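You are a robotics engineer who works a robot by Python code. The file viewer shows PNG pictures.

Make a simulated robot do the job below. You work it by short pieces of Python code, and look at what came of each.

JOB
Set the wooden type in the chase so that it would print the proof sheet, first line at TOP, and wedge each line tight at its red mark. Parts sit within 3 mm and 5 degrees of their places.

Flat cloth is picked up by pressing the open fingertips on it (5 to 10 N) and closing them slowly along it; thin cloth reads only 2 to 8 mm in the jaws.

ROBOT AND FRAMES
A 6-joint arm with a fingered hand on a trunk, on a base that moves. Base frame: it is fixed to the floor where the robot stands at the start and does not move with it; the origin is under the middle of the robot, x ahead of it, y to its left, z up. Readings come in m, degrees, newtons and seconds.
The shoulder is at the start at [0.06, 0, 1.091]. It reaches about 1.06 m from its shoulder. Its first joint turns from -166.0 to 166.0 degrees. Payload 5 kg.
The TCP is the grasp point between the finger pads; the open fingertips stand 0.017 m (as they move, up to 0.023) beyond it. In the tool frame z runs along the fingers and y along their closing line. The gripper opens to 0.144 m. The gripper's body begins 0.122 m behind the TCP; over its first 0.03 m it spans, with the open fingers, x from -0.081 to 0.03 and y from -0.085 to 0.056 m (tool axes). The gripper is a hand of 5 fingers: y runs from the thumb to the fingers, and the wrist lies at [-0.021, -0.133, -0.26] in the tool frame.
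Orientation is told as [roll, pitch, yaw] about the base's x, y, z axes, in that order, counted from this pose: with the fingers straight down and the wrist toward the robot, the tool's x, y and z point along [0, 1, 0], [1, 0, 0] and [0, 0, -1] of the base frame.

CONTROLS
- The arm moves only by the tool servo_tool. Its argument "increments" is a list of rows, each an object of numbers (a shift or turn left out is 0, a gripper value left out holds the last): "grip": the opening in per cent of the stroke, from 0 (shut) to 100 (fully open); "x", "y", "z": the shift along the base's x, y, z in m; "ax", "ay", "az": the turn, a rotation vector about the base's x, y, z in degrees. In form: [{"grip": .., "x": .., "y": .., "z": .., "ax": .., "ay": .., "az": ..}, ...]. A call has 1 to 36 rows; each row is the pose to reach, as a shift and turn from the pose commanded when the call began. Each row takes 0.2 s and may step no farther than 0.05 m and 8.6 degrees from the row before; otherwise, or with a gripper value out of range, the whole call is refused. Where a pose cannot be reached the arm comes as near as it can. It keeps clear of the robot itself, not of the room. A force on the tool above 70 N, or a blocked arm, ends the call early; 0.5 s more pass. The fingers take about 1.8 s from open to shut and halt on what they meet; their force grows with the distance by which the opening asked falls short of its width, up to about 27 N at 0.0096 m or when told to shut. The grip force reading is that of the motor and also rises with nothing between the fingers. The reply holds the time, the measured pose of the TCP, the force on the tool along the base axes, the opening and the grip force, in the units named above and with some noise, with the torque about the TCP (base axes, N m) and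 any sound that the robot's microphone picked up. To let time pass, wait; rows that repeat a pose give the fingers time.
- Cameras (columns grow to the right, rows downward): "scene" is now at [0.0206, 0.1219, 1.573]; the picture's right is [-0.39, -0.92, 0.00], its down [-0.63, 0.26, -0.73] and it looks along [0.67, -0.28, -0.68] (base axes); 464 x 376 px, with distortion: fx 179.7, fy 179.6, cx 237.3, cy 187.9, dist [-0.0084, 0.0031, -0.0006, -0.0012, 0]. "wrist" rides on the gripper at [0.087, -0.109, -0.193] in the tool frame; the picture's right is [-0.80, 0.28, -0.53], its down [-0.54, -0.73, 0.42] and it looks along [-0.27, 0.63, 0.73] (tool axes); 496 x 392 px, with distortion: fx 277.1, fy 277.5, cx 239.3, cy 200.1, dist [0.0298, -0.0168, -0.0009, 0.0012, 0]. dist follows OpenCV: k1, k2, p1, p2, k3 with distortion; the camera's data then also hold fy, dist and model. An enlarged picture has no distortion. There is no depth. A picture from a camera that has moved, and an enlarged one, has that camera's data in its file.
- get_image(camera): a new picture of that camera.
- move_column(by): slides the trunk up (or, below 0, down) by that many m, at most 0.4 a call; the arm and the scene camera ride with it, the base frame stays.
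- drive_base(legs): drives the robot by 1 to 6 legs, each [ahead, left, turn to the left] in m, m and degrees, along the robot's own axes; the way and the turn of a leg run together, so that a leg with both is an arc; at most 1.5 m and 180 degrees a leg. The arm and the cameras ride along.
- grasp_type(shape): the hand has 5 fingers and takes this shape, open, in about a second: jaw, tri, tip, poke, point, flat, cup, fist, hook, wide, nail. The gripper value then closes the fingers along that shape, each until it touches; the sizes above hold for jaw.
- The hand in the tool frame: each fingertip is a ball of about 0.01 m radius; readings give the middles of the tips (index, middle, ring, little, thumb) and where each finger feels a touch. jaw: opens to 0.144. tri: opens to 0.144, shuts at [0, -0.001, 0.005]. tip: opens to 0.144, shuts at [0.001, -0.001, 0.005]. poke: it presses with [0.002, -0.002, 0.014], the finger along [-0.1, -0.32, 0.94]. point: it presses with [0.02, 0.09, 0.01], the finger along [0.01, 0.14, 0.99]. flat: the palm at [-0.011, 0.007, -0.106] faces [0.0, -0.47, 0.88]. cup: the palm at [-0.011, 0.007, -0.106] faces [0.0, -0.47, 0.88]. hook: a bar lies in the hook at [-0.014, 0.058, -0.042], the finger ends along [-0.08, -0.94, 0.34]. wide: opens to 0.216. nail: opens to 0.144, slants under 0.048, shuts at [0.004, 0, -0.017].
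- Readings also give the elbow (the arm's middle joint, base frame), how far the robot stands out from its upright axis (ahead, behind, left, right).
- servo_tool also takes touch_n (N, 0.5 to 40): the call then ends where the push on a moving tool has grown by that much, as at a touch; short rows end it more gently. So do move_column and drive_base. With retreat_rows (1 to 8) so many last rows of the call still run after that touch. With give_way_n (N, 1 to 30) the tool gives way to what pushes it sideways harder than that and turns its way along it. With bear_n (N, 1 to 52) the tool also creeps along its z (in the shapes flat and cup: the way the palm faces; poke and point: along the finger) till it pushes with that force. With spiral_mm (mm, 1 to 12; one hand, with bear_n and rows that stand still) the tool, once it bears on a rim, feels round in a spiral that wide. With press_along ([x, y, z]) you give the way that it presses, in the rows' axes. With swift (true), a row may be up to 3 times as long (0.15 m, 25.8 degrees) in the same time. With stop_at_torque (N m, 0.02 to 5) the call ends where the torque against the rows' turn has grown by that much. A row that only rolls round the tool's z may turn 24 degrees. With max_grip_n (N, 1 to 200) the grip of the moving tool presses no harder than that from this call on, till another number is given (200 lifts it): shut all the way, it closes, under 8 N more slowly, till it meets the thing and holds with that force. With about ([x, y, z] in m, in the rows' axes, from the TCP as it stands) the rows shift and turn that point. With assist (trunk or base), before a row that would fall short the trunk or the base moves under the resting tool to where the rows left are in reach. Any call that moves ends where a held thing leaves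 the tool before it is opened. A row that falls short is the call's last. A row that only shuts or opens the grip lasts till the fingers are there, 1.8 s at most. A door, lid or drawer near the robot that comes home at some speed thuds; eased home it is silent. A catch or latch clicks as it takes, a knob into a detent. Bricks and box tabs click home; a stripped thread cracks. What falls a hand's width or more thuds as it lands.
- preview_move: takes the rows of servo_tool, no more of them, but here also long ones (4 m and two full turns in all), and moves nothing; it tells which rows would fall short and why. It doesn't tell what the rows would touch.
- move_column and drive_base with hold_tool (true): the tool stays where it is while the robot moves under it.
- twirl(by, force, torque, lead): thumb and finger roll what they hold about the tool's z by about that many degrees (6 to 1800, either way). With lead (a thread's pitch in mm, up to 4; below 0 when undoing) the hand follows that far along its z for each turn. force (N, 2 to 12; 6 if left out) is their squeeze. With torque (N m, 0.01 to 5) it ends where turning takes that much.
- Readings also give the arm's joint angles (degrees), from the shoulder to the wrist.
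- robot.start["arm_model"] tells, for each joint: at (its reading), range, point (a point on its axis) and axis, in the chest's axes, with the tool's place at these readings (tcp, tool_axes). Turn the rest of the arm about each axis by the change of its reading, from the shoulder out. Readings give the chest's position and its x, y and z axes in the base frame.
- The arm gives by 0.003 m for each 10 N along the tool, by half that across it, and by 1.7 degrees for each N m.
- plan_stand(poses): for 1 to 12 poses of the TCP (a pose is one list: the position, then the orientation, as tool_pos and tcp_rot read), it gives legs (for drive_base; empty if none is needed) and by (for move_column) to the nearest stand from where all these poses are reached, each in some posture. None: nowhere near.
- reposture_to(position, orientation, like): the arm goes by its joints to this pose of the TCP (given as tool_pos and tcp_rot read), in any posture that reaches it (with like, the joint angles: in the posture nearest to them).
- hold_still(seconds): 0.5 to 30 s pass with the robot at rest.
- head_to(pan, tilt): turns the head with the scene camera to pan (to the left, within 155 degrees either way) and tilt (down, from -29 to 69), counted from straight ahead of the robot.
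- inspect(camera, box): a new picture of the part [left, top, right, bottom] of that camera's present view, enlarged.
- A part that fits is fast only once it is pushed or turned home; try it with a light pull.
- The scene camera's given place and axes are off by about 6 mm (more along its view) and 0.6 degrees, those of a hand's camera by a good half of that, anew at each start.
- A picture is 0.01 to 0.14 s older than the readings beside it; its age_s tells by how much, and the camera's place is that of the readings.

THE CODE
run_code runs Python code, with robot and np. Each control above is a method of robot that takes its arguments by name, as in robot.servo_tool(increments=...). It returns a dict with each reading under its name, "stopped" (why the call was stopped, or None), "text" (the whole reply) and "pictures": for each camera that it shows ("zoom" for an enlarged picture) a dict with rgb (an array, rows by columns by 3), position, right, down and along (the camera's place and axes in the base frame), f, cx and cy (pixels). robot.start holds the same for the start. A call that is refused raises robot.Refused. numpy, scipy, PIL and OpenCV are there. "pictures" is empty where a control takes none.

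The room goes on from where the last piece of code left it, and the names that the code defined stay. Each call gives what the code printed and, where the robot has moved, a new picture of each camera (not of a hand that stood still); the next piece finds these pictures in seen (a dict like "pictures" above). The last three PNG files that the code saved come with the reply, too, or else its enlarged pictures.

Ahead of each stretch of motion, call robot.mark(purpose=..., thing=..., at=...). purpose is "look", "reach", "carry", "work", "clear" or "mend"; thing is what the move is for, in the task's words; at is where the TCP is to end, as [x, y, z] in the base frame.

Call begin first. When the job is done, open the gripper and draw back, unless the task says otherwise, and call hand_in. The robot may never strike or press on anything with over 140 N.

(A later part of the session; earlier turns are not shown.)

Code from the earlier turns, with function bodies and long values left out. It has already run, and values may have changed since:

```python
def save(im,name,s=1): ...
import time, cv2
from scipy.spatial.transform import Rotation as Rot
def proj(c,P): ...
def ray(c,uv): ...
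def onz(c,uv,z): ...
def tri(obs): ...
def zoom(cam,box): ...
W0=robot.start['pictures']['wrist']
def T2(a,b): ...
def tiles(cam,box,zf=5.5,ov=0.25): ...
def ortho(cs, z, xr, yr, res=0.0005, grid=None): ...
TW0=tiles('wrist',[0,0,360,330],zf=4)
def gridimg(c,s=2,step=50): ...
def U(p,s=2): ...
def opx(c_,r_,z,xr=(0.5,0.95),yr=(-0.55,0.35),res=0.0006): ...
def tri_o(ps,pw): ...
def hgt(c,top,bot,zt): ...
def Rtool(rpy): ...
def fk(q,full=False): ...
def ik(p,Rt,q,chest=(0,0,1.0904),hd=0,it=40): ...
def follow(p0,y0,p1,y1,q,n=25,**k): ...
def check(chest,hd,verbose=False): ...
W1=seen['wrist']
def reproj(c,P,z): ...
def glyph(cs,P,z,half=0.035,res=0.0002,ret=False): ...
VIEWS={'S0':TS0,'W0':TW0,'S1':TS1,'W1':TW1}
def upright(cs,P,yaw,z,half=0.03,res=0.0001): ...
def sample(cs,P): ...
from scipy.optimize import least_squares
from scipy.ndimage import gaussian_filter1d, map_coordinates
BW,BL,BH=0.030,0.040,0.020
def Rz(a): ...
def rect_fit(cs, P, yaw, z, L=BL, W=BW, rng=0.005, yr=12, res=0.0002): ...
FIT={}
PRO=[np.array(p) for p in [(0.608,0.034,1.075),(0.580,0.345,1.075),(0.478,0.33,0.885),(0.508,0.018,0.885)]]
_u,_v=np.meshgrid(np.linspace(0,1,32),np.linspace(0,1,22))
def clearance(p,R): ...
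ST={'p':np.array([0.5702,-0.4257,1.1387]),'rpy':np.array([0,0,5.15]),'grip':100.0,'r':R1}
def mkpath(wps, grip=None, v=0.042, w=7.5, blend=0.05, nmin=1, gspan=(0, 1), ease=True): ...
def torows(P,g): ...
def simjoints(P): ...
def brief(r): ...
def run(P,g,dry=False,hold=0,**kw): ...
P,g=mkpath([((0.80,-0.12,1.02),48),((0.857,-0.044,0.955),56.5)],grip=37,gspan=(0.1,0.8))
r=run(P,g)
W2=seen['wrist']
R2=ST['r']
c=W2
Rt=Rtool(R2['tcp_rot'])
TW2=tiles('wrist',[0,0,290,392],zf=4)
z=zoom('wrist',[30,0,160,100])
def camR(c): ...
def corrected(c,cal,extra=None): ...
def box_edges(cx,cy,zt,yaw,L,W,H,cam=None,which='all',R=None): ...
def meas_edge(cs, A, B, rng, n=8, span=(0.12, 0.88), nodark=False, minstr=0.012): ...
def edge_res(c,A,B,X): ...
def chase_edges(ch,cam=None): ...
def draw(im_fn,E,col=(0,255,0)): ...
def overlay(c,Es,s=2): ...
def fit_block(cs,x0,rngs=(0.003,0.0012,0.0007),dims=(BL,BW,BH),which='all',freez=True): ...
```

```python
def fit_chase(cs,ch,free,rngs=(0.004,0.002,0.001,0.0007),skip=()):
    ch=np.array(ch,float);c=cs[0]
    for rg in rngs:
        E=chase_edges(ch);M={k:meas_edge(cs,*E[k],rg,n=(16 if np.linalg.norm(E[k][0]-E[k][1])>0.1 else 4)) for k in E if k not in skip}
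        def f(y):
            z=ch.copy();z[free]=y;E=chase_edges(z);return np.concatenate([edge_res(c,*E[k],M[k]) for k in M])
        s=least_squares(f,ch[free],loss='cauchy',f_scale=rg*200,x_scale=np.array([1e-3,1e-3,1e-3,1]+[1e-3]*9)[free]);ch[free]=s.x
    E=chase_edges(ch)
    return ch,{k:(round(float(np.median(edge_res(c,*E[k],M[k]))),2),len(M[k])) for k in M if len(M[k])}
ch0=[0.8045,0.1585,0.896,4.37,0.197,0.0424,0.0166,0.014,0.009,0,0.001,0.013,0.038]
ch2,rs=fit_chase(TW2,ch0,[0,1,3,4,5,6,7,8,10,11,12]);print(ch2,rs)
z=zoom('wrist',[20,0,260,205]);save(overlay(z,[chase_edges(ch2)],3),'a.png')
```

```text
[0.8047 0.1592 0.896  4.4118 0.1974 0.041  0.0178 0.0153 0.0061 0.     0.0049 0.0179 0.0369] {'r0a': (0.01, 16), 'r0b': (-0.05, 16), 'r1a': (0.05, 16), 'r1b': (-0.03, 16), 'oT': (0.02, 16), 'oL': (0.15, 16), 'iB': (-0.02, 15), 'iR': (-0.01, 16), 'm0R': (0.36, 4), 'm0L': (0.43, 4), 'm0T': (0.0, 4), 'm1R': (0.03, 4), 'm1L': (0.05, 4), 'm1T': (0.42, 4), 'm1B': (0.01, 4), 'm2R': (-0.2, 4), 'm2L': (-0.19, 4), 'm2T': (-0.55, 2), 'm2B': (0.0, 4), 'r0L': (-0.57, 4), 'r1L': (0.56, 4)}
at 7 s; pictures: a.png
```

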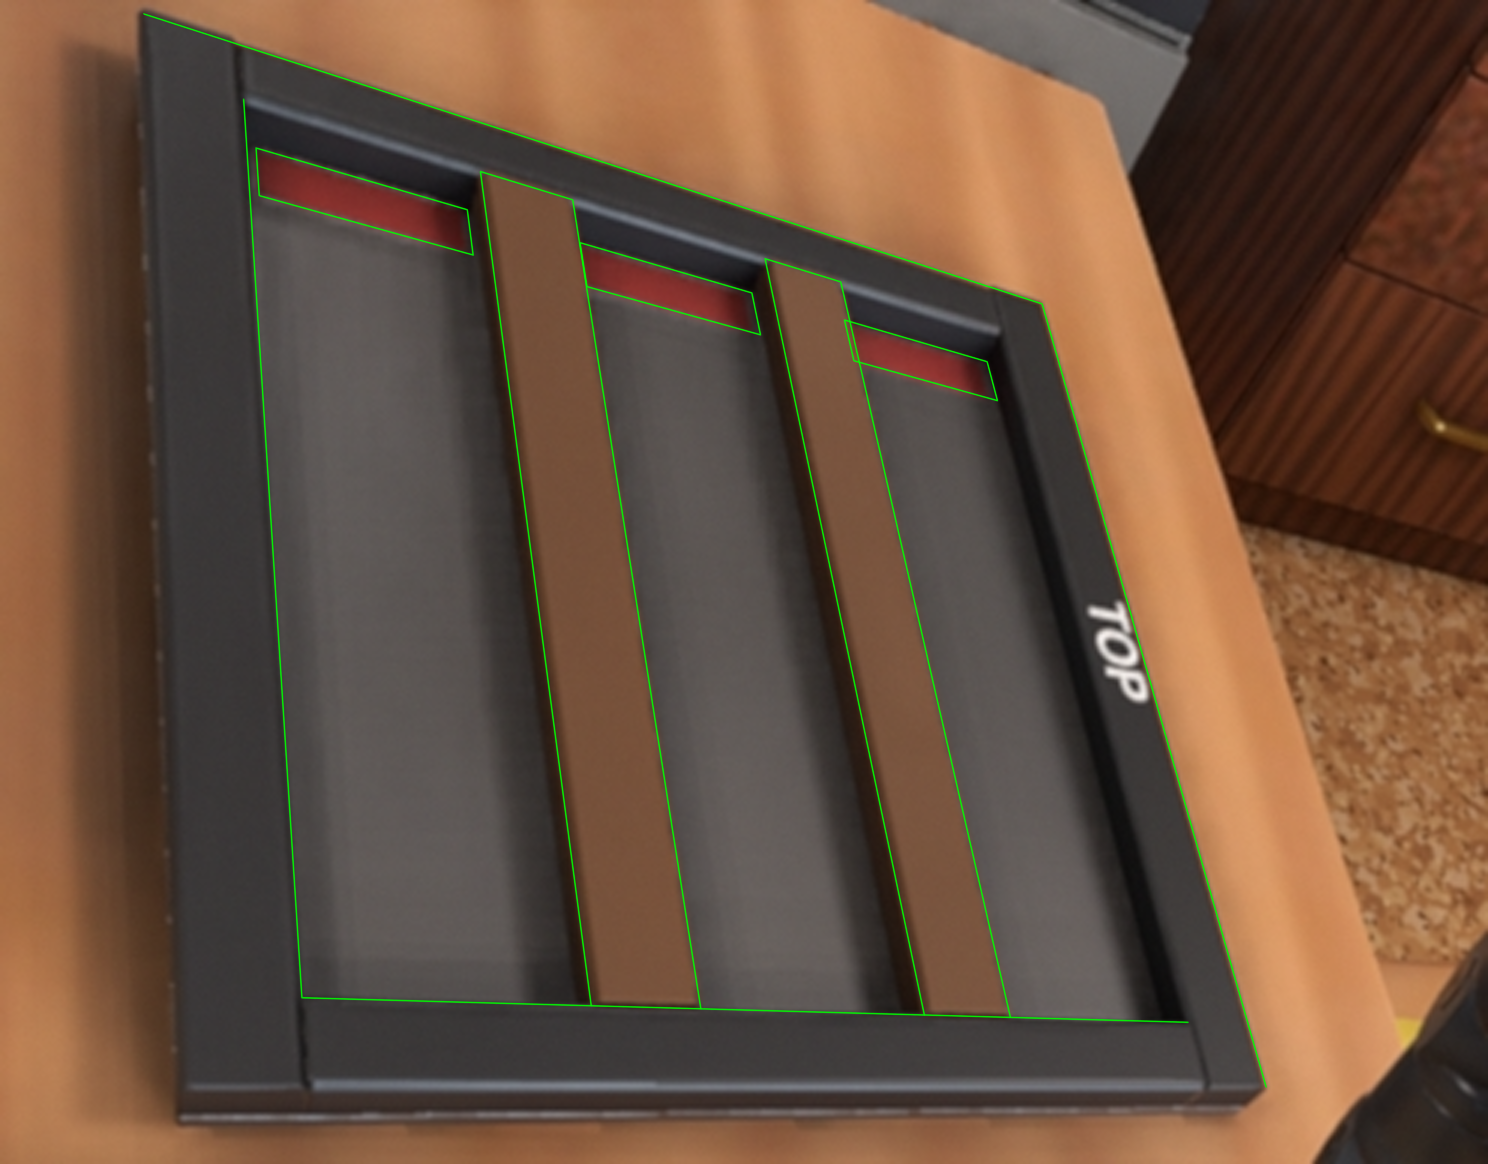

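```python
def block_meas(cs,x0,dims=(BL,BW,BH),rngs=(0.002,0.001)):
    x,_,_=fit_block(cs,x0,rngs=rngs,dims=dims)
    E=box_edges(*x,*dims,cam=cs[0]['position']);M={k:meas_edge(cs,*E[k],0.0008,n=8 if k[0]!='v' else 4,nodark=True) for k in E}
    return x,{k:m for k,m in M.items() if len(m)}
def chase_meas(cs,ch,skip=(),rngs=(0.005,0.002,0.001)):
    ch,rs=fit_chase(cs,ch,[0,1,2,3],rngs=rngs,skip=skip)
    E=chase_edges(ch);M={k:meas_edge(cs,*E[k],0.0008,n=(16 if np.linalg.norm(E[k][0]-E[k][1])>0.1 else 4)) for k in E if k not in skip}
    return ch,{k:m for k,m in M.items() if len(m)}
CAMS={'W0':W0,'W1':W1,'W2':W2}
BM={};CM={};PV={}
for (v,n),(Q,y,s) in FIT.items():
    if v in CAMS and (v,n) not in [('W0','C'),('W0','E'),('W1','D')]:
        PV[v,n],BM[v,n]=block_meas(VIEWS[v],[*Q,y])
_,CM['W2']=chase_meas(TW2,ch2,skip=('m1B','m0B','r0L','r1L'))
c_=ch2.copy();c_[0]+=0.001;c_[1]+=0.001
cw0,CM['W0']=chase_meas(TW0,c_,skip=[k for k in chase_edges(ch2) if k[0]=='m' or k in('oL','r0L','r1L')]);print(cw0)
z=zoom('wrist',[0,0,100,80])
def BA(views,x_cal=None,verbose=True,sig={}):
    names=sorted({n for (v,n) in BM if v in views})
    xb={n:np.mean([PV[v,m] for (v,m) in BM if m==n and v in views],0) for n in names}
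    x0=np.r_[np.zeros(6) if x_cal is None else x_cal,np.zeros(6*len(views)),0.907,BL,BW,BH,ch2,np.concatenate([[xb[n][0],xb[n][1],xb[n][3]] for n in names])]
    o1=6+6*len(views);o2=o1+4;o3=o2+13
    def f(x,det=False):
        out=[];D={}
        cs={v:corrected(CAMS[v],x[:6],x[6+6*i:12+6*i]) for i,v in enumerate(views)}
        for (v,n),M in BM.items():
            if v not in views: continue
            j=o3+3*names.index(n);E=box_edges(x[j],x[j+1],x[o1],x[j+2],*x[o1+1:o1+4])
            e=np.concatenate([edge_res(cs[v],*E[k],M[k]) for k in M]);out.append(e);D[v,n]=e
        E=chase_edges(x[o2:o3])
        for v,M in CM.items():
            if v not in views: continue
            e=np.concatenate([edge_res(cs[v],*E[k],M[k]) for k in M]);out.append(e);D[v,'chase']=e
        if det: return D
        e=np.concatenate(out);e=np.sign(e)*np.sqrt(np.log1p((e/0.25)**2))*0.5
        pr=[x[:3]/np.radians(0.35),x[3:6]/0.004,[(x[o2+9])/0.0003,(x[o2+8]-0.009)/0.003]]
        for i,v in enumerate(views):
            pr.append(x[6+6*i:12+6*i]/np.array(sig.get(v,[3e-4,3e-4,3e-4,2e-4,2e-4,2e-4])))
        return np.concatenate([e]+pr)
    xs=np.r_[np.ones(o1)*1e-3,[1e-3]*4,[1e-3]*3,1,[1e-3]*9,[1e-3,1e-3,1]*len(names)]
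    s=least_squares(f,x0,x_scale=xs,max_nfev=40);x=s.x
    sd=np.sqrt(np.diag(np.linalg.pinv((s.jac*xs).T@(s.jac*xs))))*xs
    if verbose:
        print('cal rot deg',np.degrees(x[:3]),'+-',np.degrees(sd[:3]),'pos mm',x[3:6]*1e3,'+-',sd[3:6]*1e3)
        for i,v in enumerate(views): print(v,np.degrees(x[6+6*i:9+6*i]).round(3),(x[9+6*i:12+6*i]*1e3).round(2))
        print('zt,L,W,H',x[o1:o2],sd[o1:o2]);print('chase',x[o2:o3],sd[o2:o2+4])
        D=f(x,True);print({k:round(float(np.median(np.abs(e))),2) for k,e in D.items()})
    return dict(cal=x[:6],zt=x[o1],dims=x[o1+1:o2],ch=x[o2:o3],blocks={n:x[o3+3*i:o3+3*i+3] for i,n in enumerate(names)},extra={v:x[6+6*i:12+6*i] for i,v in enumerate(views)})
SIG={'W0':[5e-4,5e-4,3e-3,2e-3,2e-3,3e-4]}
t=time.time();B=BA(['W0','W1','W2'],sig=SIG);print(time.time()-t,B['blocks']['S'])
```

```text
[0.8056 0.1643 0.897  4.1518 0.1974 0.041  0.0178 0.0153 0.0061 0.     0.0049 0.0179 0.0369]
cal rot deg [-0.1291  0.2626 -0.2575] +- [0.1506 0.1171 0.1926] pos mm [ 1.4183 -2.3139  2.2229] +- [2.5531 2.4853 3.1809]
W0 [ 0.009 -0.014 -0.093] [ 2.09 -0.27  0.07]
W1 [-0.004  0.008  0.003] [-0.02 -0.01 -0.06]
W2 [ 0.001 -0.003 -0.002] [-0.    0.01  0.03]
zt,L,W,H [0.9105 0.0397 0.0297 0.0196] [0.0041 0.0001 0.0001 0.0001]
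chase [0.8074 0.1574 0.8985 4.514  0.1937 0.0405 0.0176 0.0154 0.0058 0.     0.0046 0.0174 0.0361] [0.0019 0.0023 0.0041 0.2652]
{('W0', 'J'): 0.15, ('W0', 'U'): 0.12, ('W0', 'L1'): 0.2, ('W0', 'A1'): 0.07, ('W0', 'L2'): 0.16, ('W0', '2'): 0.2, ('W0', '7'): 0.09, ('W0', 'S'): 0.22, ('W0', 'K'): 0.17, ('W0', 'O'): 0.11, ('W0', 'G'): 0.34, ('W0', 'R'): 0.36, ('W0', '5'): 0.15, ('W0', 'T'): 0.22, ('W0', '_'): 0.19, ('W1', 'J'): 0.17, ('W1', 'L1'): 0.11, ('W1', 'B'): 0.13, ('W1', 'L2'): 0.1, ('W1', '2'): 0.12, ('W1', 'E'): 0.12, ('W1', 'C'): 0.17, ('W1', 'S'): 0.12, ('W1', 'O'): 0.11, ('W1', 'L3'): 0.11, ('W1', 'A2'): 0.34, ('W1', 'N'): 0.16, ('W1', 'G'): 0.19, ('W1', 'R'): 0.19, ('W1', '5'): 0.25, ('W1', 'T'): 0.16, ('W1', '_'): 0.12, ('W2', 'S'): 0.19, ('W2', 'T'): 0.16, ('W2', 'G'): 0.1, ('W2', 'chase'): 0.06, ('W0', 'chase'): 0.05}
61.529144048690796 [ 0.8559 -0.0508 56.7172]
at 7 s; pictures: 102_zoom.png
```

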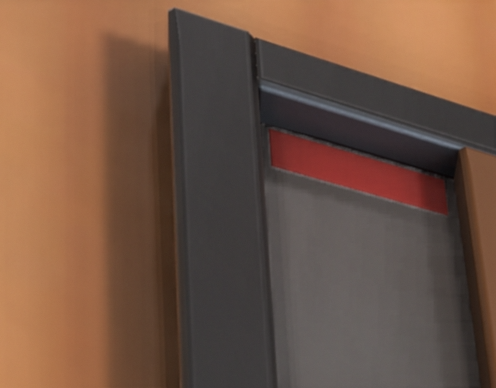

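```python
CAM_T=np.array([0.0870,-0.1096,-0.1928])
CAM_R=camR({'right':[-0.7959,0.2839,-0.5347],'down':[-0.5429,-0.7255,0.4228],'along':[-0.2679,0.6268,0.7316]})
def toolpose(c):
    R=camR(c)@CAM_R.T; return np.asarray(c['position'])-R@CAM_T,R
CAL=B['cal'].copy();print('offset in tool frame',CAM_R@CAL[3:]*1e3,np.degrees(CAM_R@CAL[:3]))
def tips_overlay(z,r,cal,Es=(),s=2,rad=0.0098):
    p,R=toolpose(z);c=corrected(z,cal);im=overlay(c,Es,s)
    for k in (0,4):
        P=p+R@np.array(r['fingertips'][k]);d=P-c['position'];d/=np.linalg.norm(d);a=np.cross(d,[0,0,1.]);a/=np.linalg.norm(a);b=np.cross(d,a)
        th=np.linspace(0,2*np.pi,60);Q=P+rad*(np.cos(th)[:,None]*a+np.sin(th)[:,None]*b)
        cv2.polylines(im,[np.round((proj(c,Q)+.5)*s-.5).astype(np.int32)],True,(255,255,0),1,cv2.LINE_AA)
    return im
z=zoom('wrist',[165,200,289,340])
bx=B['blocks']['S']
save(tips_overlay(z,R2,CAL,[box_edges(bx[0],bx[1],B['zt'],bx[2],BL,BW,BH)]),'a.png')
print(toolpose(W2)[0],ST['p'])
zs=zoom('scene',[160,150,230,210]);save(tips_overlay(dict(zs),R2,np.zeros(6)) if 0 else gridimg(zs),'b.png')
```

```text
offset in tool frame [-0.4681  3.475  -0.1104] [ 0.0291 -0.3886 -0.0083]
[ 0.8553 -0.0428  0.9532] [ 0.857 -0.044  0.955]
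at 7 s; pictures: a.png, b.png
```

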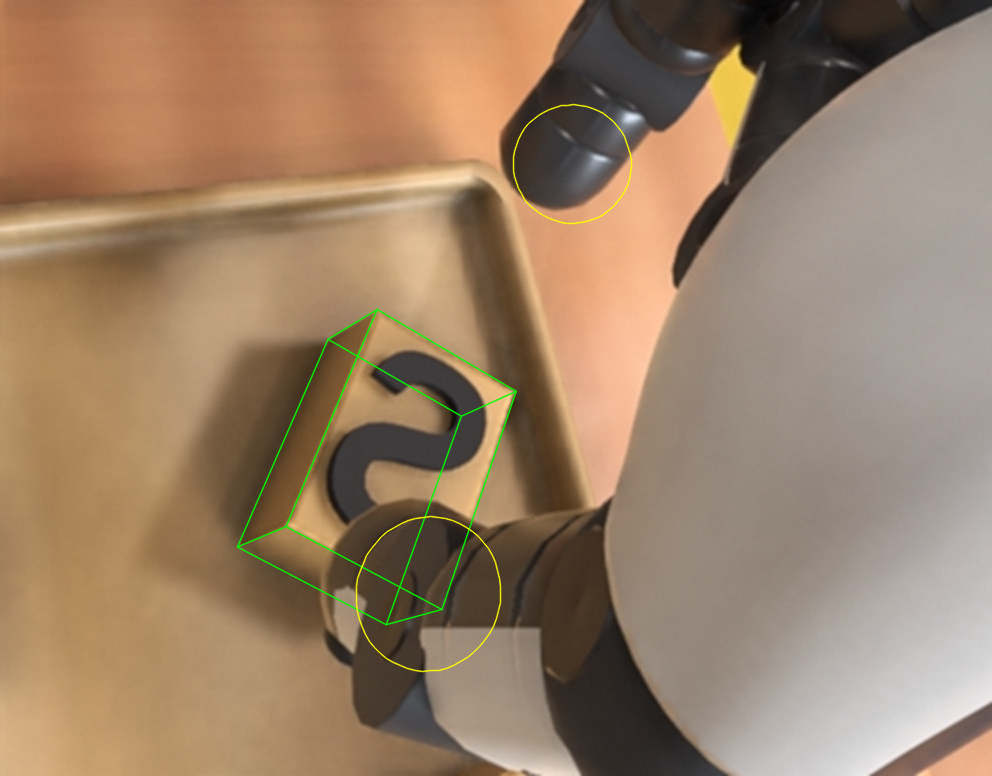

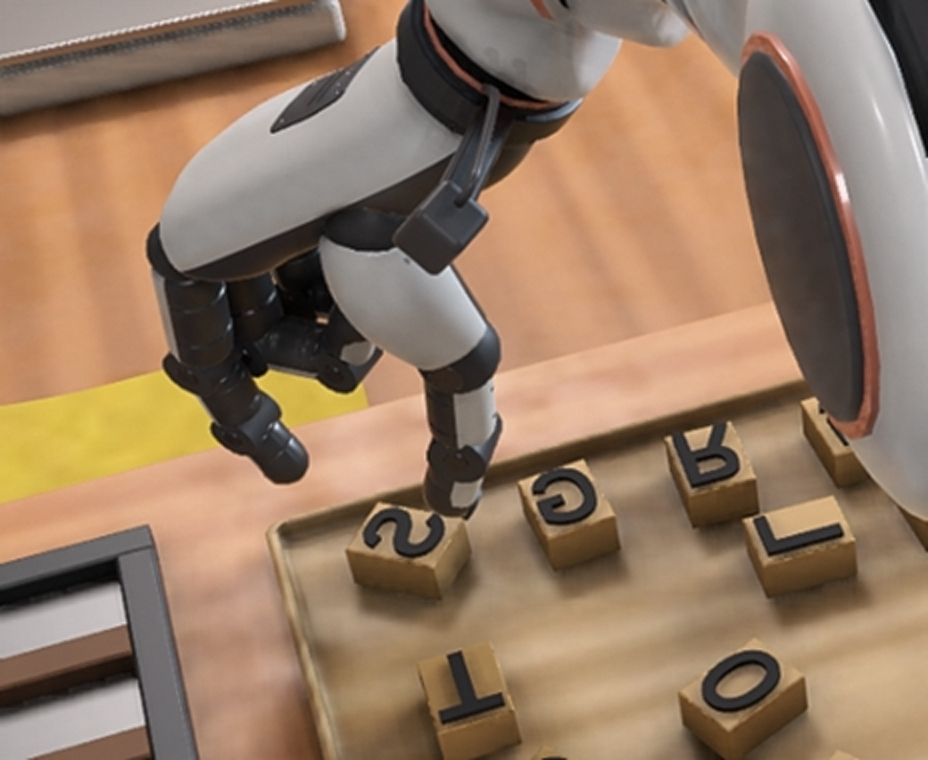

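```python
pt,Rt=toolpose(W2)
d=np.array([bx[0],bx[1],0])-(pt+Rt@np.array([0.002,-0.0012,0]));d[2]=0
tgt=ST['p']+d;tgt[2]=0.9095;print(d,tgt)
P,g=mkpath([((tgt[0],tgt[1],0.93),56.7),(tgt,56.7)],v=0.012,blend=0.01)
r=run(P,g,touch_n=4)
z=zoom('wrist',[185,195,295,305]);print(toolpose(z)[0],ST['p'])
save(tips_overlay(z,r,CAL,[box_edges(bx[0],bx[1],B['zt'],bx[2],BL,BW,BH)]),'a.png')
zs=zoom('scene',[165,165,215,210]);save(gridimg(zs),'b.png')
```

```text
[ 0.0029 -0.0081  0.    ] [ 0.8599 -0.0521  0.9095]
t=9.4 pos [0.859, -0.0533, 0.9077] rot [-0.1, 0.2, 56.5] F [0.2, -0.6, -0.4] w 0.0509 ff 0.1 idx [0.0007, 0.0357, 0.0056] th [0.0, -0.0381, 0.0043] stop=None
[ 0.8582 -0.0519  0.9087] [ 0.8599 -0.0521  0.9095]
at 9 s; pictures: scene, wrist, a.png, b.png
```

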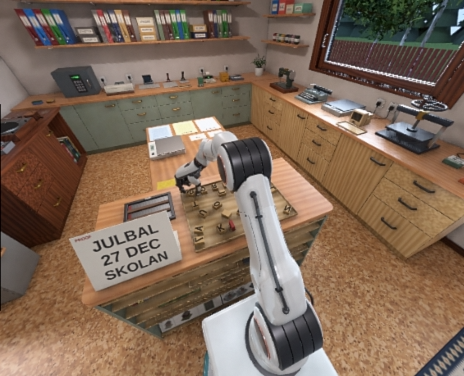

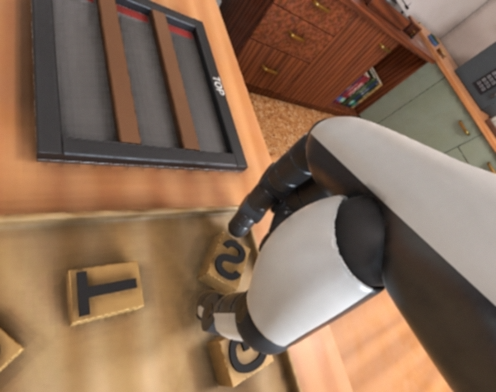

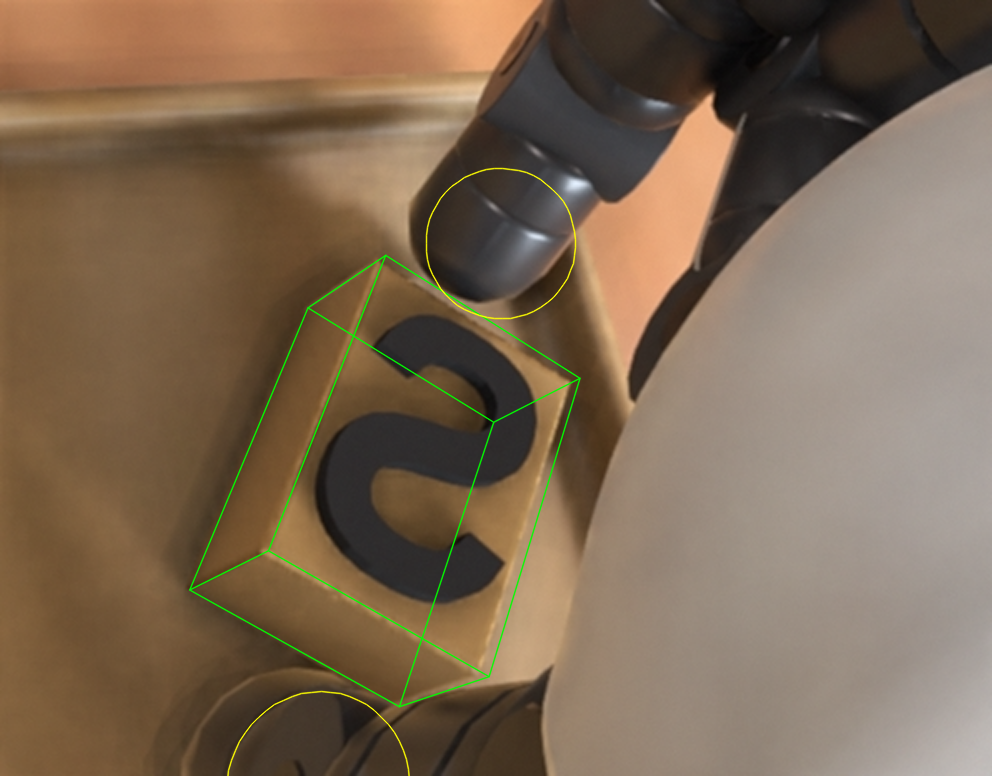

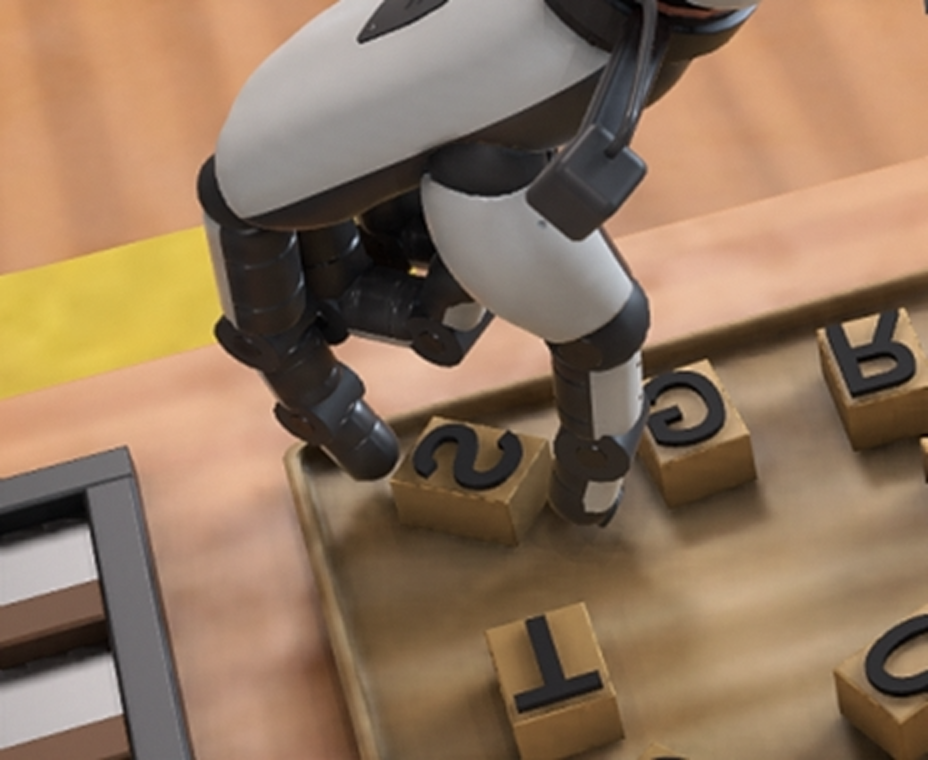

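```python
W3=seen['wrist'];TW3=tiles('wrist',[20,0,280,392],zf=4);VIEWS['W3']=TW3;CAMS['W3']=W3
def C_(cs,cal=None): return [corrected(c,CAL if cal is None else cal) for c in cs]
x,e,n=fit_block(C_(TW3),[bx[0],bx[1],B['zt'],bx[2]],dims=B['dims']);print(x,e,n)
pt,Rt=toolpose(W3);print('block top in tool',Rt.T@(x[:3]-pt))
P,g=mkpath([(ST['p'],ST['rpy'])],grip=22)
r=run(P,g,hold=2,max_grip_n=6);print(r['text'])
z=zoom('wrist',[185,195,295,305]);print(toolpose(z)[0],ST['p'])
x,e,n=fit_block(C_([z]),x,dims=B['dims']);print(x,e,n);pt,Rt=toolpose(z);print('block top in tool',Rt.T@(x[:3]-pt))
save(tips_overlay(z,r,CAL,[box_edges(*x,*B['dims'])]),'a.png')
zs=zoom('scene',[165,165,215,210]);save(gridimg(zs),'b.png')
```

```text
[ 0.8559 -0.0508  0.9089 56.8237] 0.08777224713894229 60
block top in tool [ 0.0026 -0.0003 -0.0002]
t=11.1 pos [0.8589, -0.0525, 0.9075] rot [0.0, 0.1, 56.3] F [-0.1, 0.5, 0.1] w 0.0353 ff 6.1 idx [0.0004, 0.0269, 0.0064] th [0.0004, -0.0292, 0.0041] stop=None
time: 11.1
tool_pos: [0.8589, -0.0525, 0.9075]
tcp_rot: [0.0, 0.1, 56.3]
contact_force: [-0.1, 0.5, 0.1]
mean force: [-0.02, 0.36, -0.03]
wrist_torque: [-0.01, 0.01, 0.03]
grip_width: 0.0353
finger_force: 6.1
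shape: tip
fingertips: [[0.0004, 0.0269, 0.0064], [-0.0123, -0.0059, -0.0793], [-0.0348, -0.0088, -0.0908], [-0.0518, -0.0085, -0.0977], [0.0004, -0.0292, 0.0041]]
touch: [[0.0008, 0.0199, 0.0062], -, -, -, [0.0, -0.0207, 0.004]]
joint angles: [2.5, 37.9, 0.0, 82.9, 30.2, 51.7, -95.6]
elbow: [0.4309, -0.1919, 1.3468]
joints allow a turn about the tool's z of: [30.0, -60.0]
trunk travel left (down, up): [-0.5, 0.09]
robot x, y, heading: [0.1237, -0.2137, 5.2]
stands out: [0.838, 0.319, 0.319, 0.319]
chest position: [0.1259, -0.2097, 1.0907]
chest axes: [[0.9959, 0.0904, -0.0016], [-0.0904, 0.9959, -0.0004], [0.0015, 0.0006, 1.0]]
head pan, tilt: [-22.7, 43.0]
[ 0.8588 -0.0524  0.9089] [ 0.8599 -0.0521  0.9095]
[ 0.8562 -0.052   0.9078 57.1748] 0.08075131880883528 41
block top in tool [ 0.0024 -0.0011  0.0011]
at 11 s; pictures: scene, wrist, a.png, b.png
```

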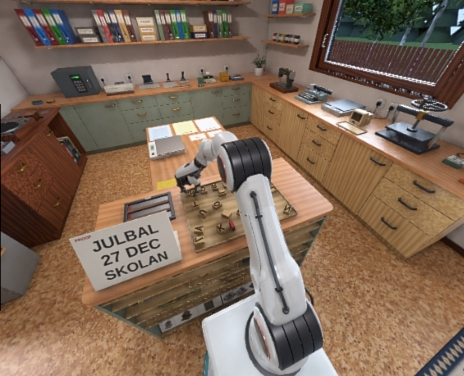

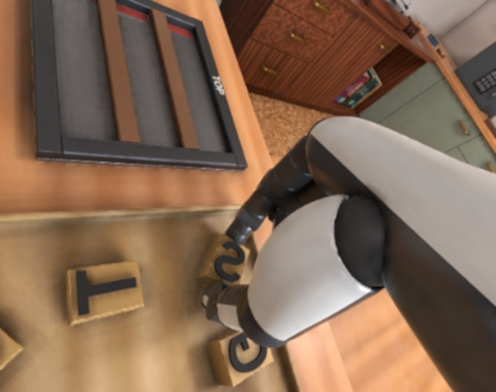

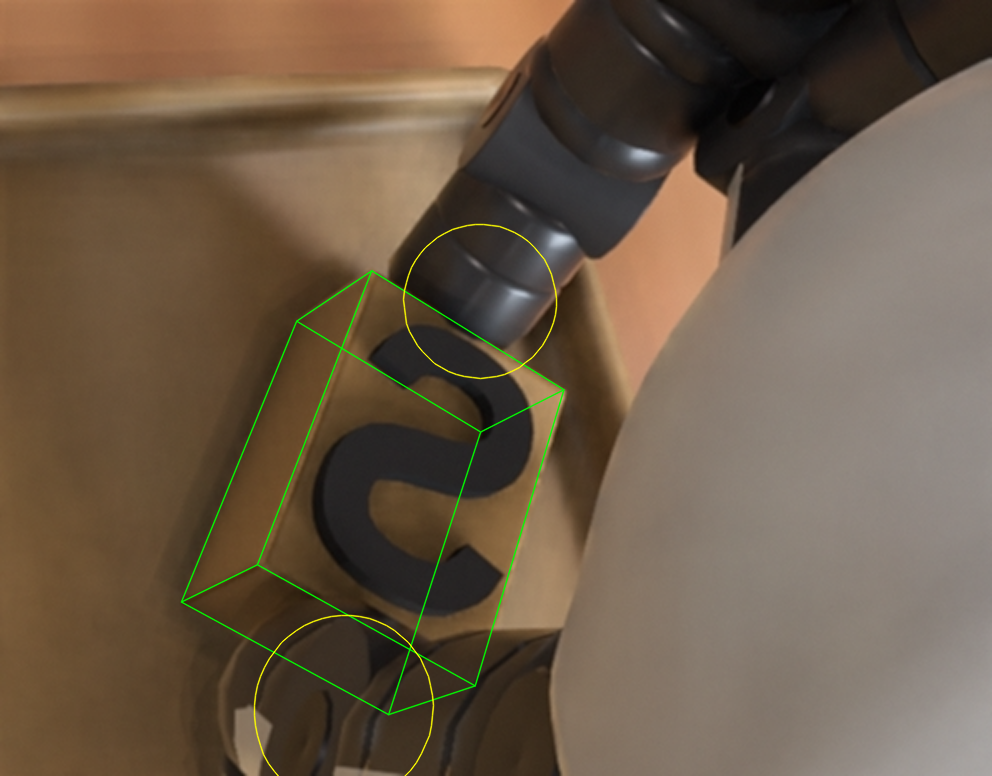

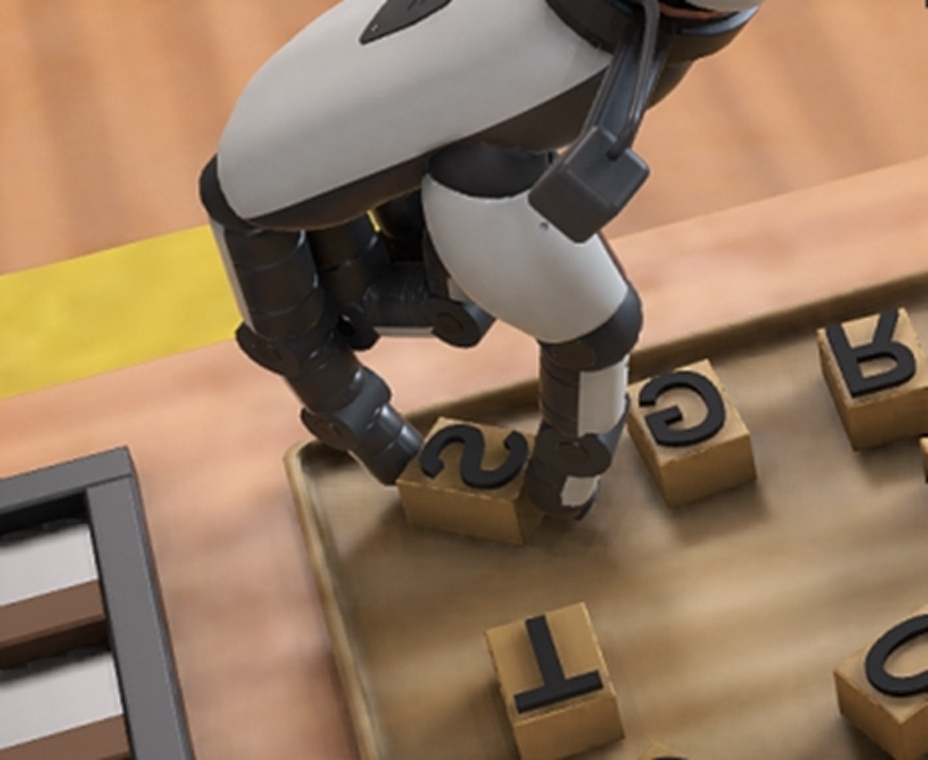

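```python
for n in ['S','T','G']:
    b=B['blocks'][n]; x,_,_=fit_block(C_(TW3),[b[0],b[1],B['zt'],b[2]],dims=B['dims'])
    PV['W3',n],BM['W3',n]=block_meas(C_(TW3),x,dims=B['dims'])
c3,CM['W3']=chase_meas(C_(TW3),B['ch'],skip=('m1B','m0B','r0L','r1L'),rngs=(0.003,0.001));print(c3)
BMall=dict(BM)
keep=['S','T','G','_','O','2','K','L3','N']
BM={k:v for k,v in BMall.items() if k[1] in keep}
t=time.time();B2=BA(['W0','W1','W2','W3'],x_cal=CAL,sig=dict(SIG,W1=[3e-4]*3+[4e-4]*3,W2=[3e-4]*3+[4e-4]*3,W3=[3e-4]*3+[4e-4]*3));print(time.time()-t,B2['blocks']['S'],CAM_R@B2['cal'][3:]*1e3,np.degrees(CAM_R@B2['cal'][:3]))
```

```text
[0.8067 0.1572 0.8977 4.5694 0.1937 0.0405 0.0176 0.0154 0.0058 0.     0.0046 0.0174 0.0361]
cal rot deg [-0.0691  0.2543 -0.191 ] +- [0.1492 0.1209 0.1948] pos mm [ 3.8296 -0.8237  3.1367] +- [2.519  2.4773 3.1903]
W0 [ 0.007 -0.006 -0.063] [1.66 0.45 0.05]
W1 [-0.004  0.005  0.003] [-0.08 -0.08 -0.18]
W2 [-0.006 -0.     0.006] [-0.27 -0.03 -0.24]
W3 [ 0.008 -0.002 -0.007] [0.28 0.09 0.33]
zt,L,W,H [0.9088 0.0398 0.0299 0.0196] [0.0041 0.0001 0.0001 0.0002]
chase [ 0.8102  0.1579  0.8969  4.4763  0.1954  0.0409  0.0177  0.0154  0.0062 -0.      0.0045  0.0173  0.0365] [0.0018 0.0023 0.0041 0.2634]
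{('W0', '2'): 0.16, ('W0', 'S'): 0.24, ('W0', 'K'): 0.19, ('W0', 'O'): 0.1, ('W0', 'G'): 0.35, ('W0', 'T'): 0.31, ('W0', '_'): 0.16, ('W1', '2'): 0.14, ('W1', 'S'): 0.15, ('W1', 'O'): 0.08, ('W1', 'L3'): 0.12, ('W1', 'N'): 0.13, ('W1', 'G'): 0.21, ('W1', 'T'): 0.18, ('W1', '_'): 0.14, ('W2', 'S'): 0.19, ('W2', 'T'): 0.12, ('W2', 'G'): 0.07, ('W3', 'S'): 0.1, ('W3', 'T'): 0.28, ('W3', 'G'): 0.05, ('W2', 'chase'): 0.06, ('W0', 'chase'): 0.06, ('W3', 'chase'): 0.07}
28.022573709487915 [ 0.8589 -0.0518 56.8198] [-3.4412  3.6512 -0.1011] [-0.0318 -0.3238  0.0047]
at 11 s; pictures: none, as the robot has not moved
```

```python
CAL=B2['cal'].copy();CH=B2['ch'].copy();DIM=(0.0398,0.0299,0.0196)
def ch2w(x,y,z=0,ch=None):
    ch=CH if ch is None else ch; return ch[:3]+Rz(ch[3])@np.array([x,y,z])
def w2ch(P,ch=None):
    ch=CH if ch is None else ch; return Rz(ch[3]).T@(np.asarray(P)-ch[:3])
PITCH=CH[5]+CH[6]
x,e,n=fit_block(C_([z]),[0.859,-0.052,0.908,57],dims=DIM);pt,Rt=toolpose(z);inh=Rt.T@(x[:3]-pt);print(inh,x[3])
off=ST['p']-pt
T=ch2w(-PITCH,-CH[4]/2+0.017,0.029)-Rtool([0,0,CH[3]])@inh+off;print(T)
p=ST['p'].copy()
P,g=mkpath([(p+[0,0,0.04],56.7),(T+[0.01,-0.01,0.025],CH[3]+3),(T,CH[3]-0.3)],v=0.03,blend=0.025)
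run(P,g,dry=True)
robot.mark(purpose='carry',thing='type S',at=(T-[0,0,0.014]).round(4).tolist())
r=run(P,g)
```

```text
[-0.0007 -0.0003  0.0019] 57.21547946883464
[0.7595 0.074  0.9284]
rows 11 clear 0.031 ikerr 0.0000 maxstep [ 4.  4.  0.  6. 20.  8. 27.] end [-24.  20.   0. 108. -47.  27.  52.] min j6 22.0
every row is in reach
t=13.9 pos [0.76, 0.0756, 0.9272] rot [-0.1, 0.2, 4.1] F [1.2, 0.1, -0.3] w 0.0359 ff 6.4 idx [0.0004, 0.0269, 0.0064] th [0.0004, -0.0292, 0.0041] stop=None
at 14 s; pictures: scene, wrist
```

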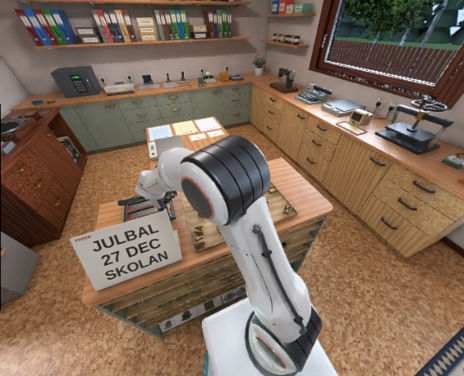

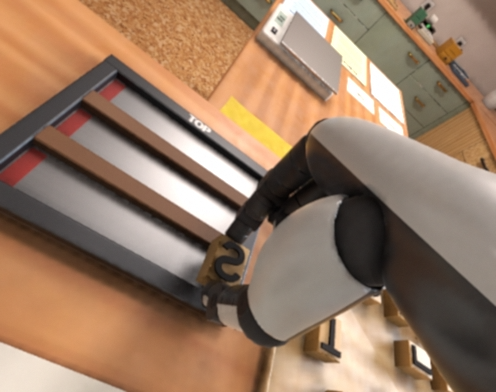

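```python
W4=seen['wrist'];TW4=tiles('wrist',[0,45,290,340],zf=4);VIEWS['W4']=TW4;CAMS['W4']=W4
c4,CM['W4']=chase_meas(C_(TW4),CH,skip=('m1B','m0B','r0L','r1L','iR'),rngs=(0.004,0.002,0.001));print(c4)
z=zoom('wrist',[180,205,280,315]);pt,Rt=toolpose(z);print(pt,ST['p'])
x0=pt+Rt@inh
x,e,n=fit_block(C_([z]),[*x0,CH[3]],dims=DIM);print(x,e,n,'tool',Rt.T@(x[:3]-pt),'in chase',w2ch(x[:3],c4))
save(tips_overlay(z,r,CAL,[box_edges(*x,*DIM),chase_edges(c4)]),'a.png');save(gridimg(z),'c.png')
z2=zoom('wrist',[0,45,290,340]);save(overlay(corrected(z2,CAL),[chase_edges(c4)],3),'b.png')
```

```text
[ 0.8112  0.1598  0.8978  4.4419  0.1954  0.0409  0.0177  0.0154  0.0062 -0.      0.0045  0.0173  0.0365]
[0.7597 0.0761 0.9278] [0.7595 0.074  0.9284]
[0.7599 0.0748 0.926  5.2807] 0.16269570827009716 31 tool [-0.0013  0.0001  0.0018] in chase [-0.0577 -0.0807  0.0282]
at 14 s; pictures: a.png, c.png, b.png
```

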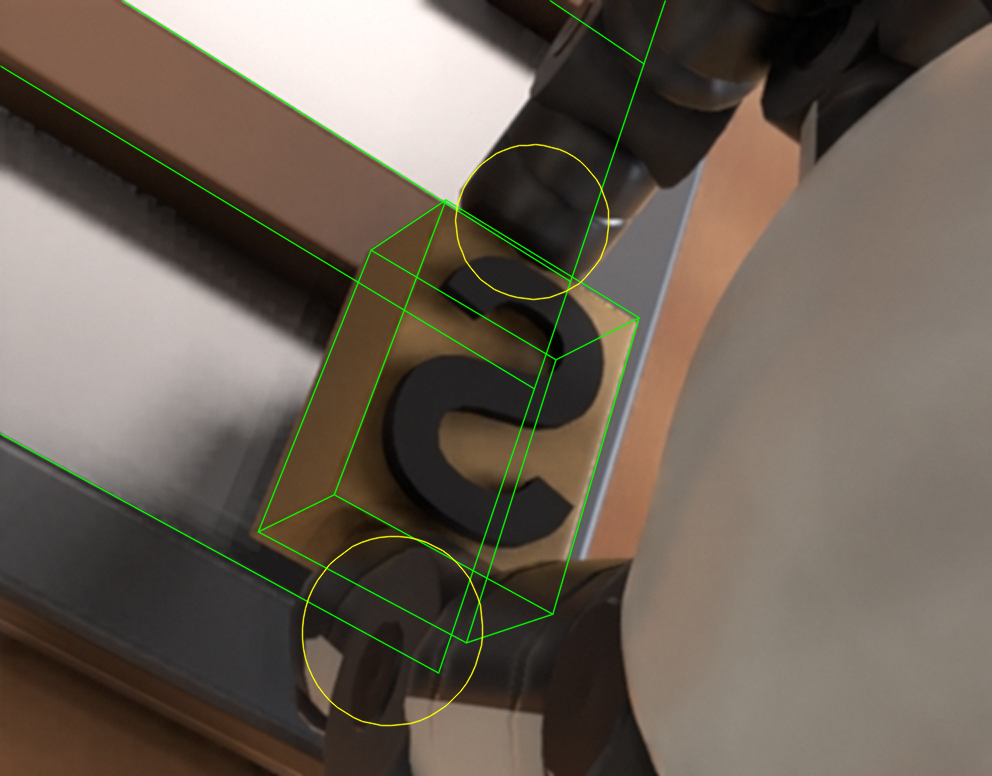

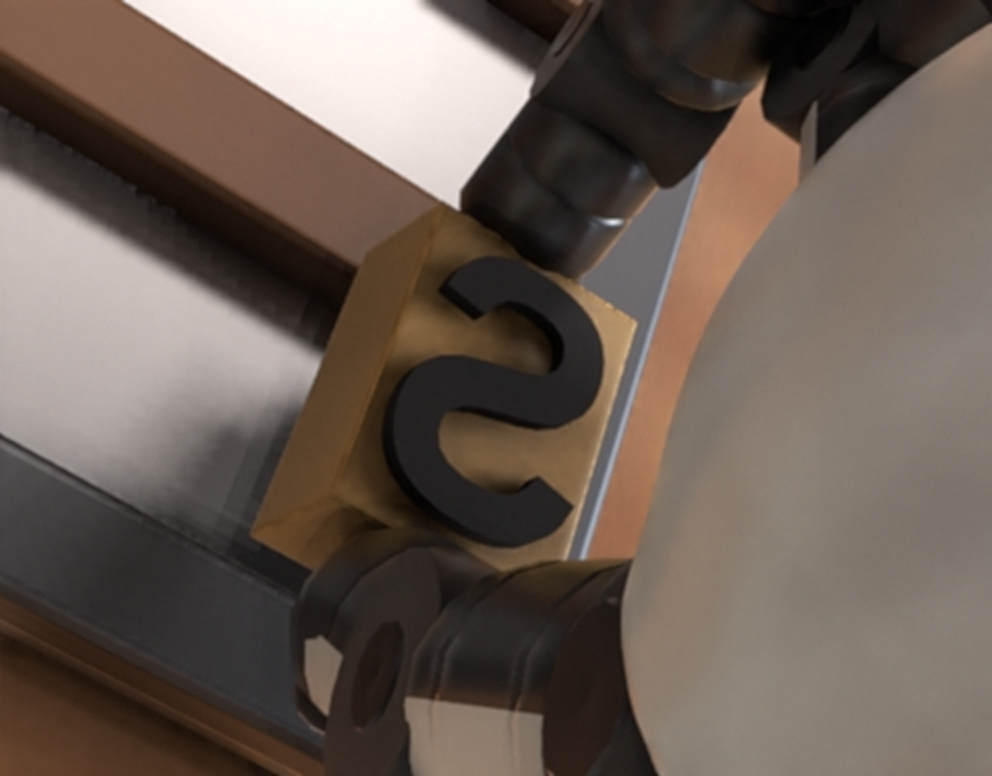

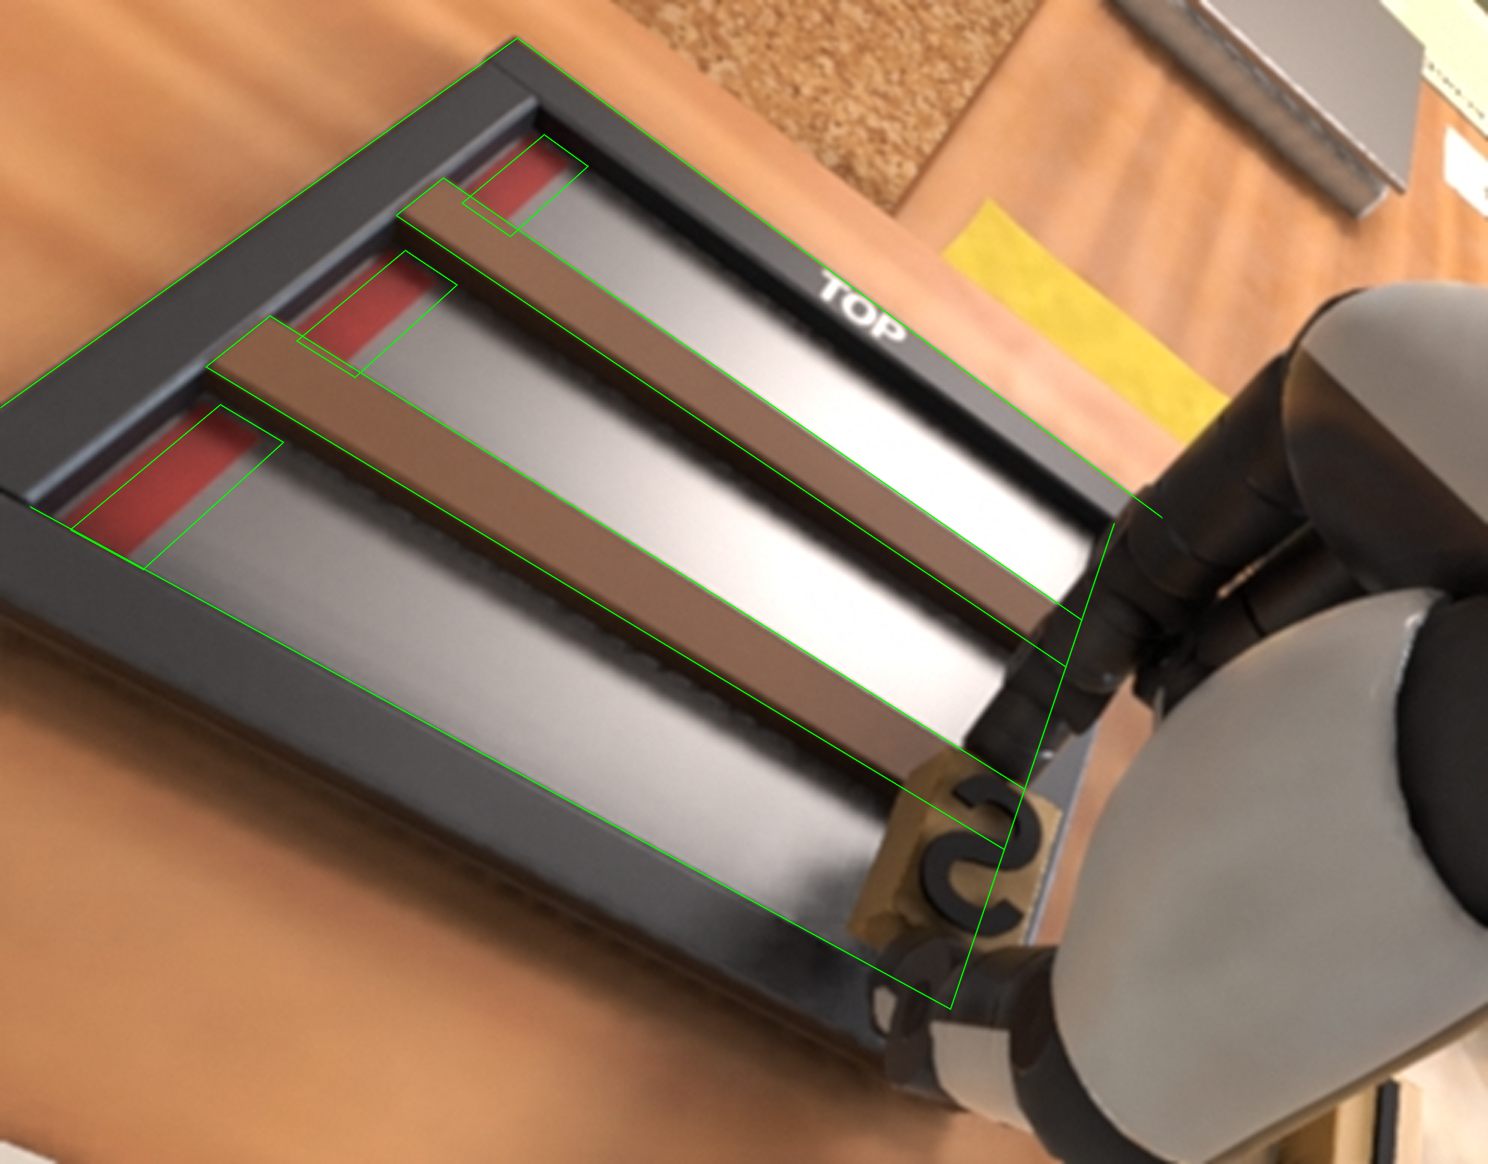

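```python
CH[8]=0.0088;CH[10]=0.001;CH[11]=0.0135
for v,sk in [('W2',('m1B','m0B','r0L','r1L')),('W3',('m1B','m0B','r0L','r1L')),('W4',('m1B','m0B','m2B','r0L','r1L','iR'))]:
    cc,CM[v]=chase_meas(C_(VIEWS[v]),CH,skip=sk,rngs=(0.003,0.0015,0.001));print(v,cc[:4])
ch2=CH.copy()
SIG.update({v:[3e-4]*3+[5e-4]*3 for v in ['W1','W2','W3','W4']})
B3=BA(['W0','W1','W2','W3','W4'],x_cal=CAL,sig=SIG);print(CAM_R@B3['cal'][3:]*1e3,np.degrees(CAM_R@B3['cal'][:3]))
zz=zoom('wrist',[0,130,90,200]);save(gridimg(zz),'a.png')
cc=C_(TW4,B3['cal'])
save(ortho(cc,B3['ch'][2],(0.70,0.92),(0.03,0.29),0.0002,0.02),'b.png')
```

```text
W2 [0.8106 0.1582 0.897  4.5014]
W3 [0.8098 0.1578 0.8966 4.5391]
W4 [0.8112 0.1599 0.8977 4.4847]
cal rot deg [-0.0483  0.2659 -0.1188] +- [0.0604 0.0591 0.0707] pos mm [4.9041 0.0868 3.4783] +- [2.2215 1.8038 2.9822]
W0 [ 0.009 -0.011 -0.037] [1.6  0.83 0.12]
W1 [-0.002  0.003  0.002] [-0.06  0.   -0.17]
W2 [ 0.    -0.001  0.005] [-0.3  -0.03  0.1 ]
W3 [ 0.003 -0.002 -0.007] [0.35 0.13 0.33]
W4 [-0.002  0.005  0.001] [-0.08 -0.16 -0.6 ]
zt,L,W,H [0.9083 0.0399 0.0299 0.0196] [0.004  0.0001 0.0001 0.0001]
chase [ 0.8118  0.1582  0.8965  4.4038  0.1964  0.041   0.0178  0.0155  0.0092 -0.0002  0.0003  0.0134  0.0365] [0.0007 0.0007 0.004  0.0936]
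{('W0', '2'): 0.16, ('W0', 'S'): 0.24, ('W0', 'K'): 0.19, ('W0', 'O'): 0.11, ('W0', 'G'): 0.34, ('W0', 'T'): 0.33, ('W0', '_'): 0.17, ('W1', '2'): 0.14, ('W1', 'S'): 0.16, ('W1', 'O'): 0.08, ('W1', 'L3'): 0.11, ('W1', 'N'): 0.12, ('W1', 'G'): 0.23, ('W1', 'T'): 0.18, ('W1', '_'): 0.13, ('W2', 'S'): 0.18, ('W2', 'T'): 0.12, ('W2', 'G'): 0.07, ('W3', 'S'): 0.11, ('W3', 'T'): 0.27, ('W3', 'G'): 0.05, ('W2', 'chase'): 0.05, ('W0', 'chase'): 0.08, ('W3', 'chase'): 0.05, ('W4', 'chase'): 0.07}
[-4.8822  3.5098 -0.0407] [-0.0741 -0.2811  0.0513]
at 14 s; pictures: a.png, b.png
```

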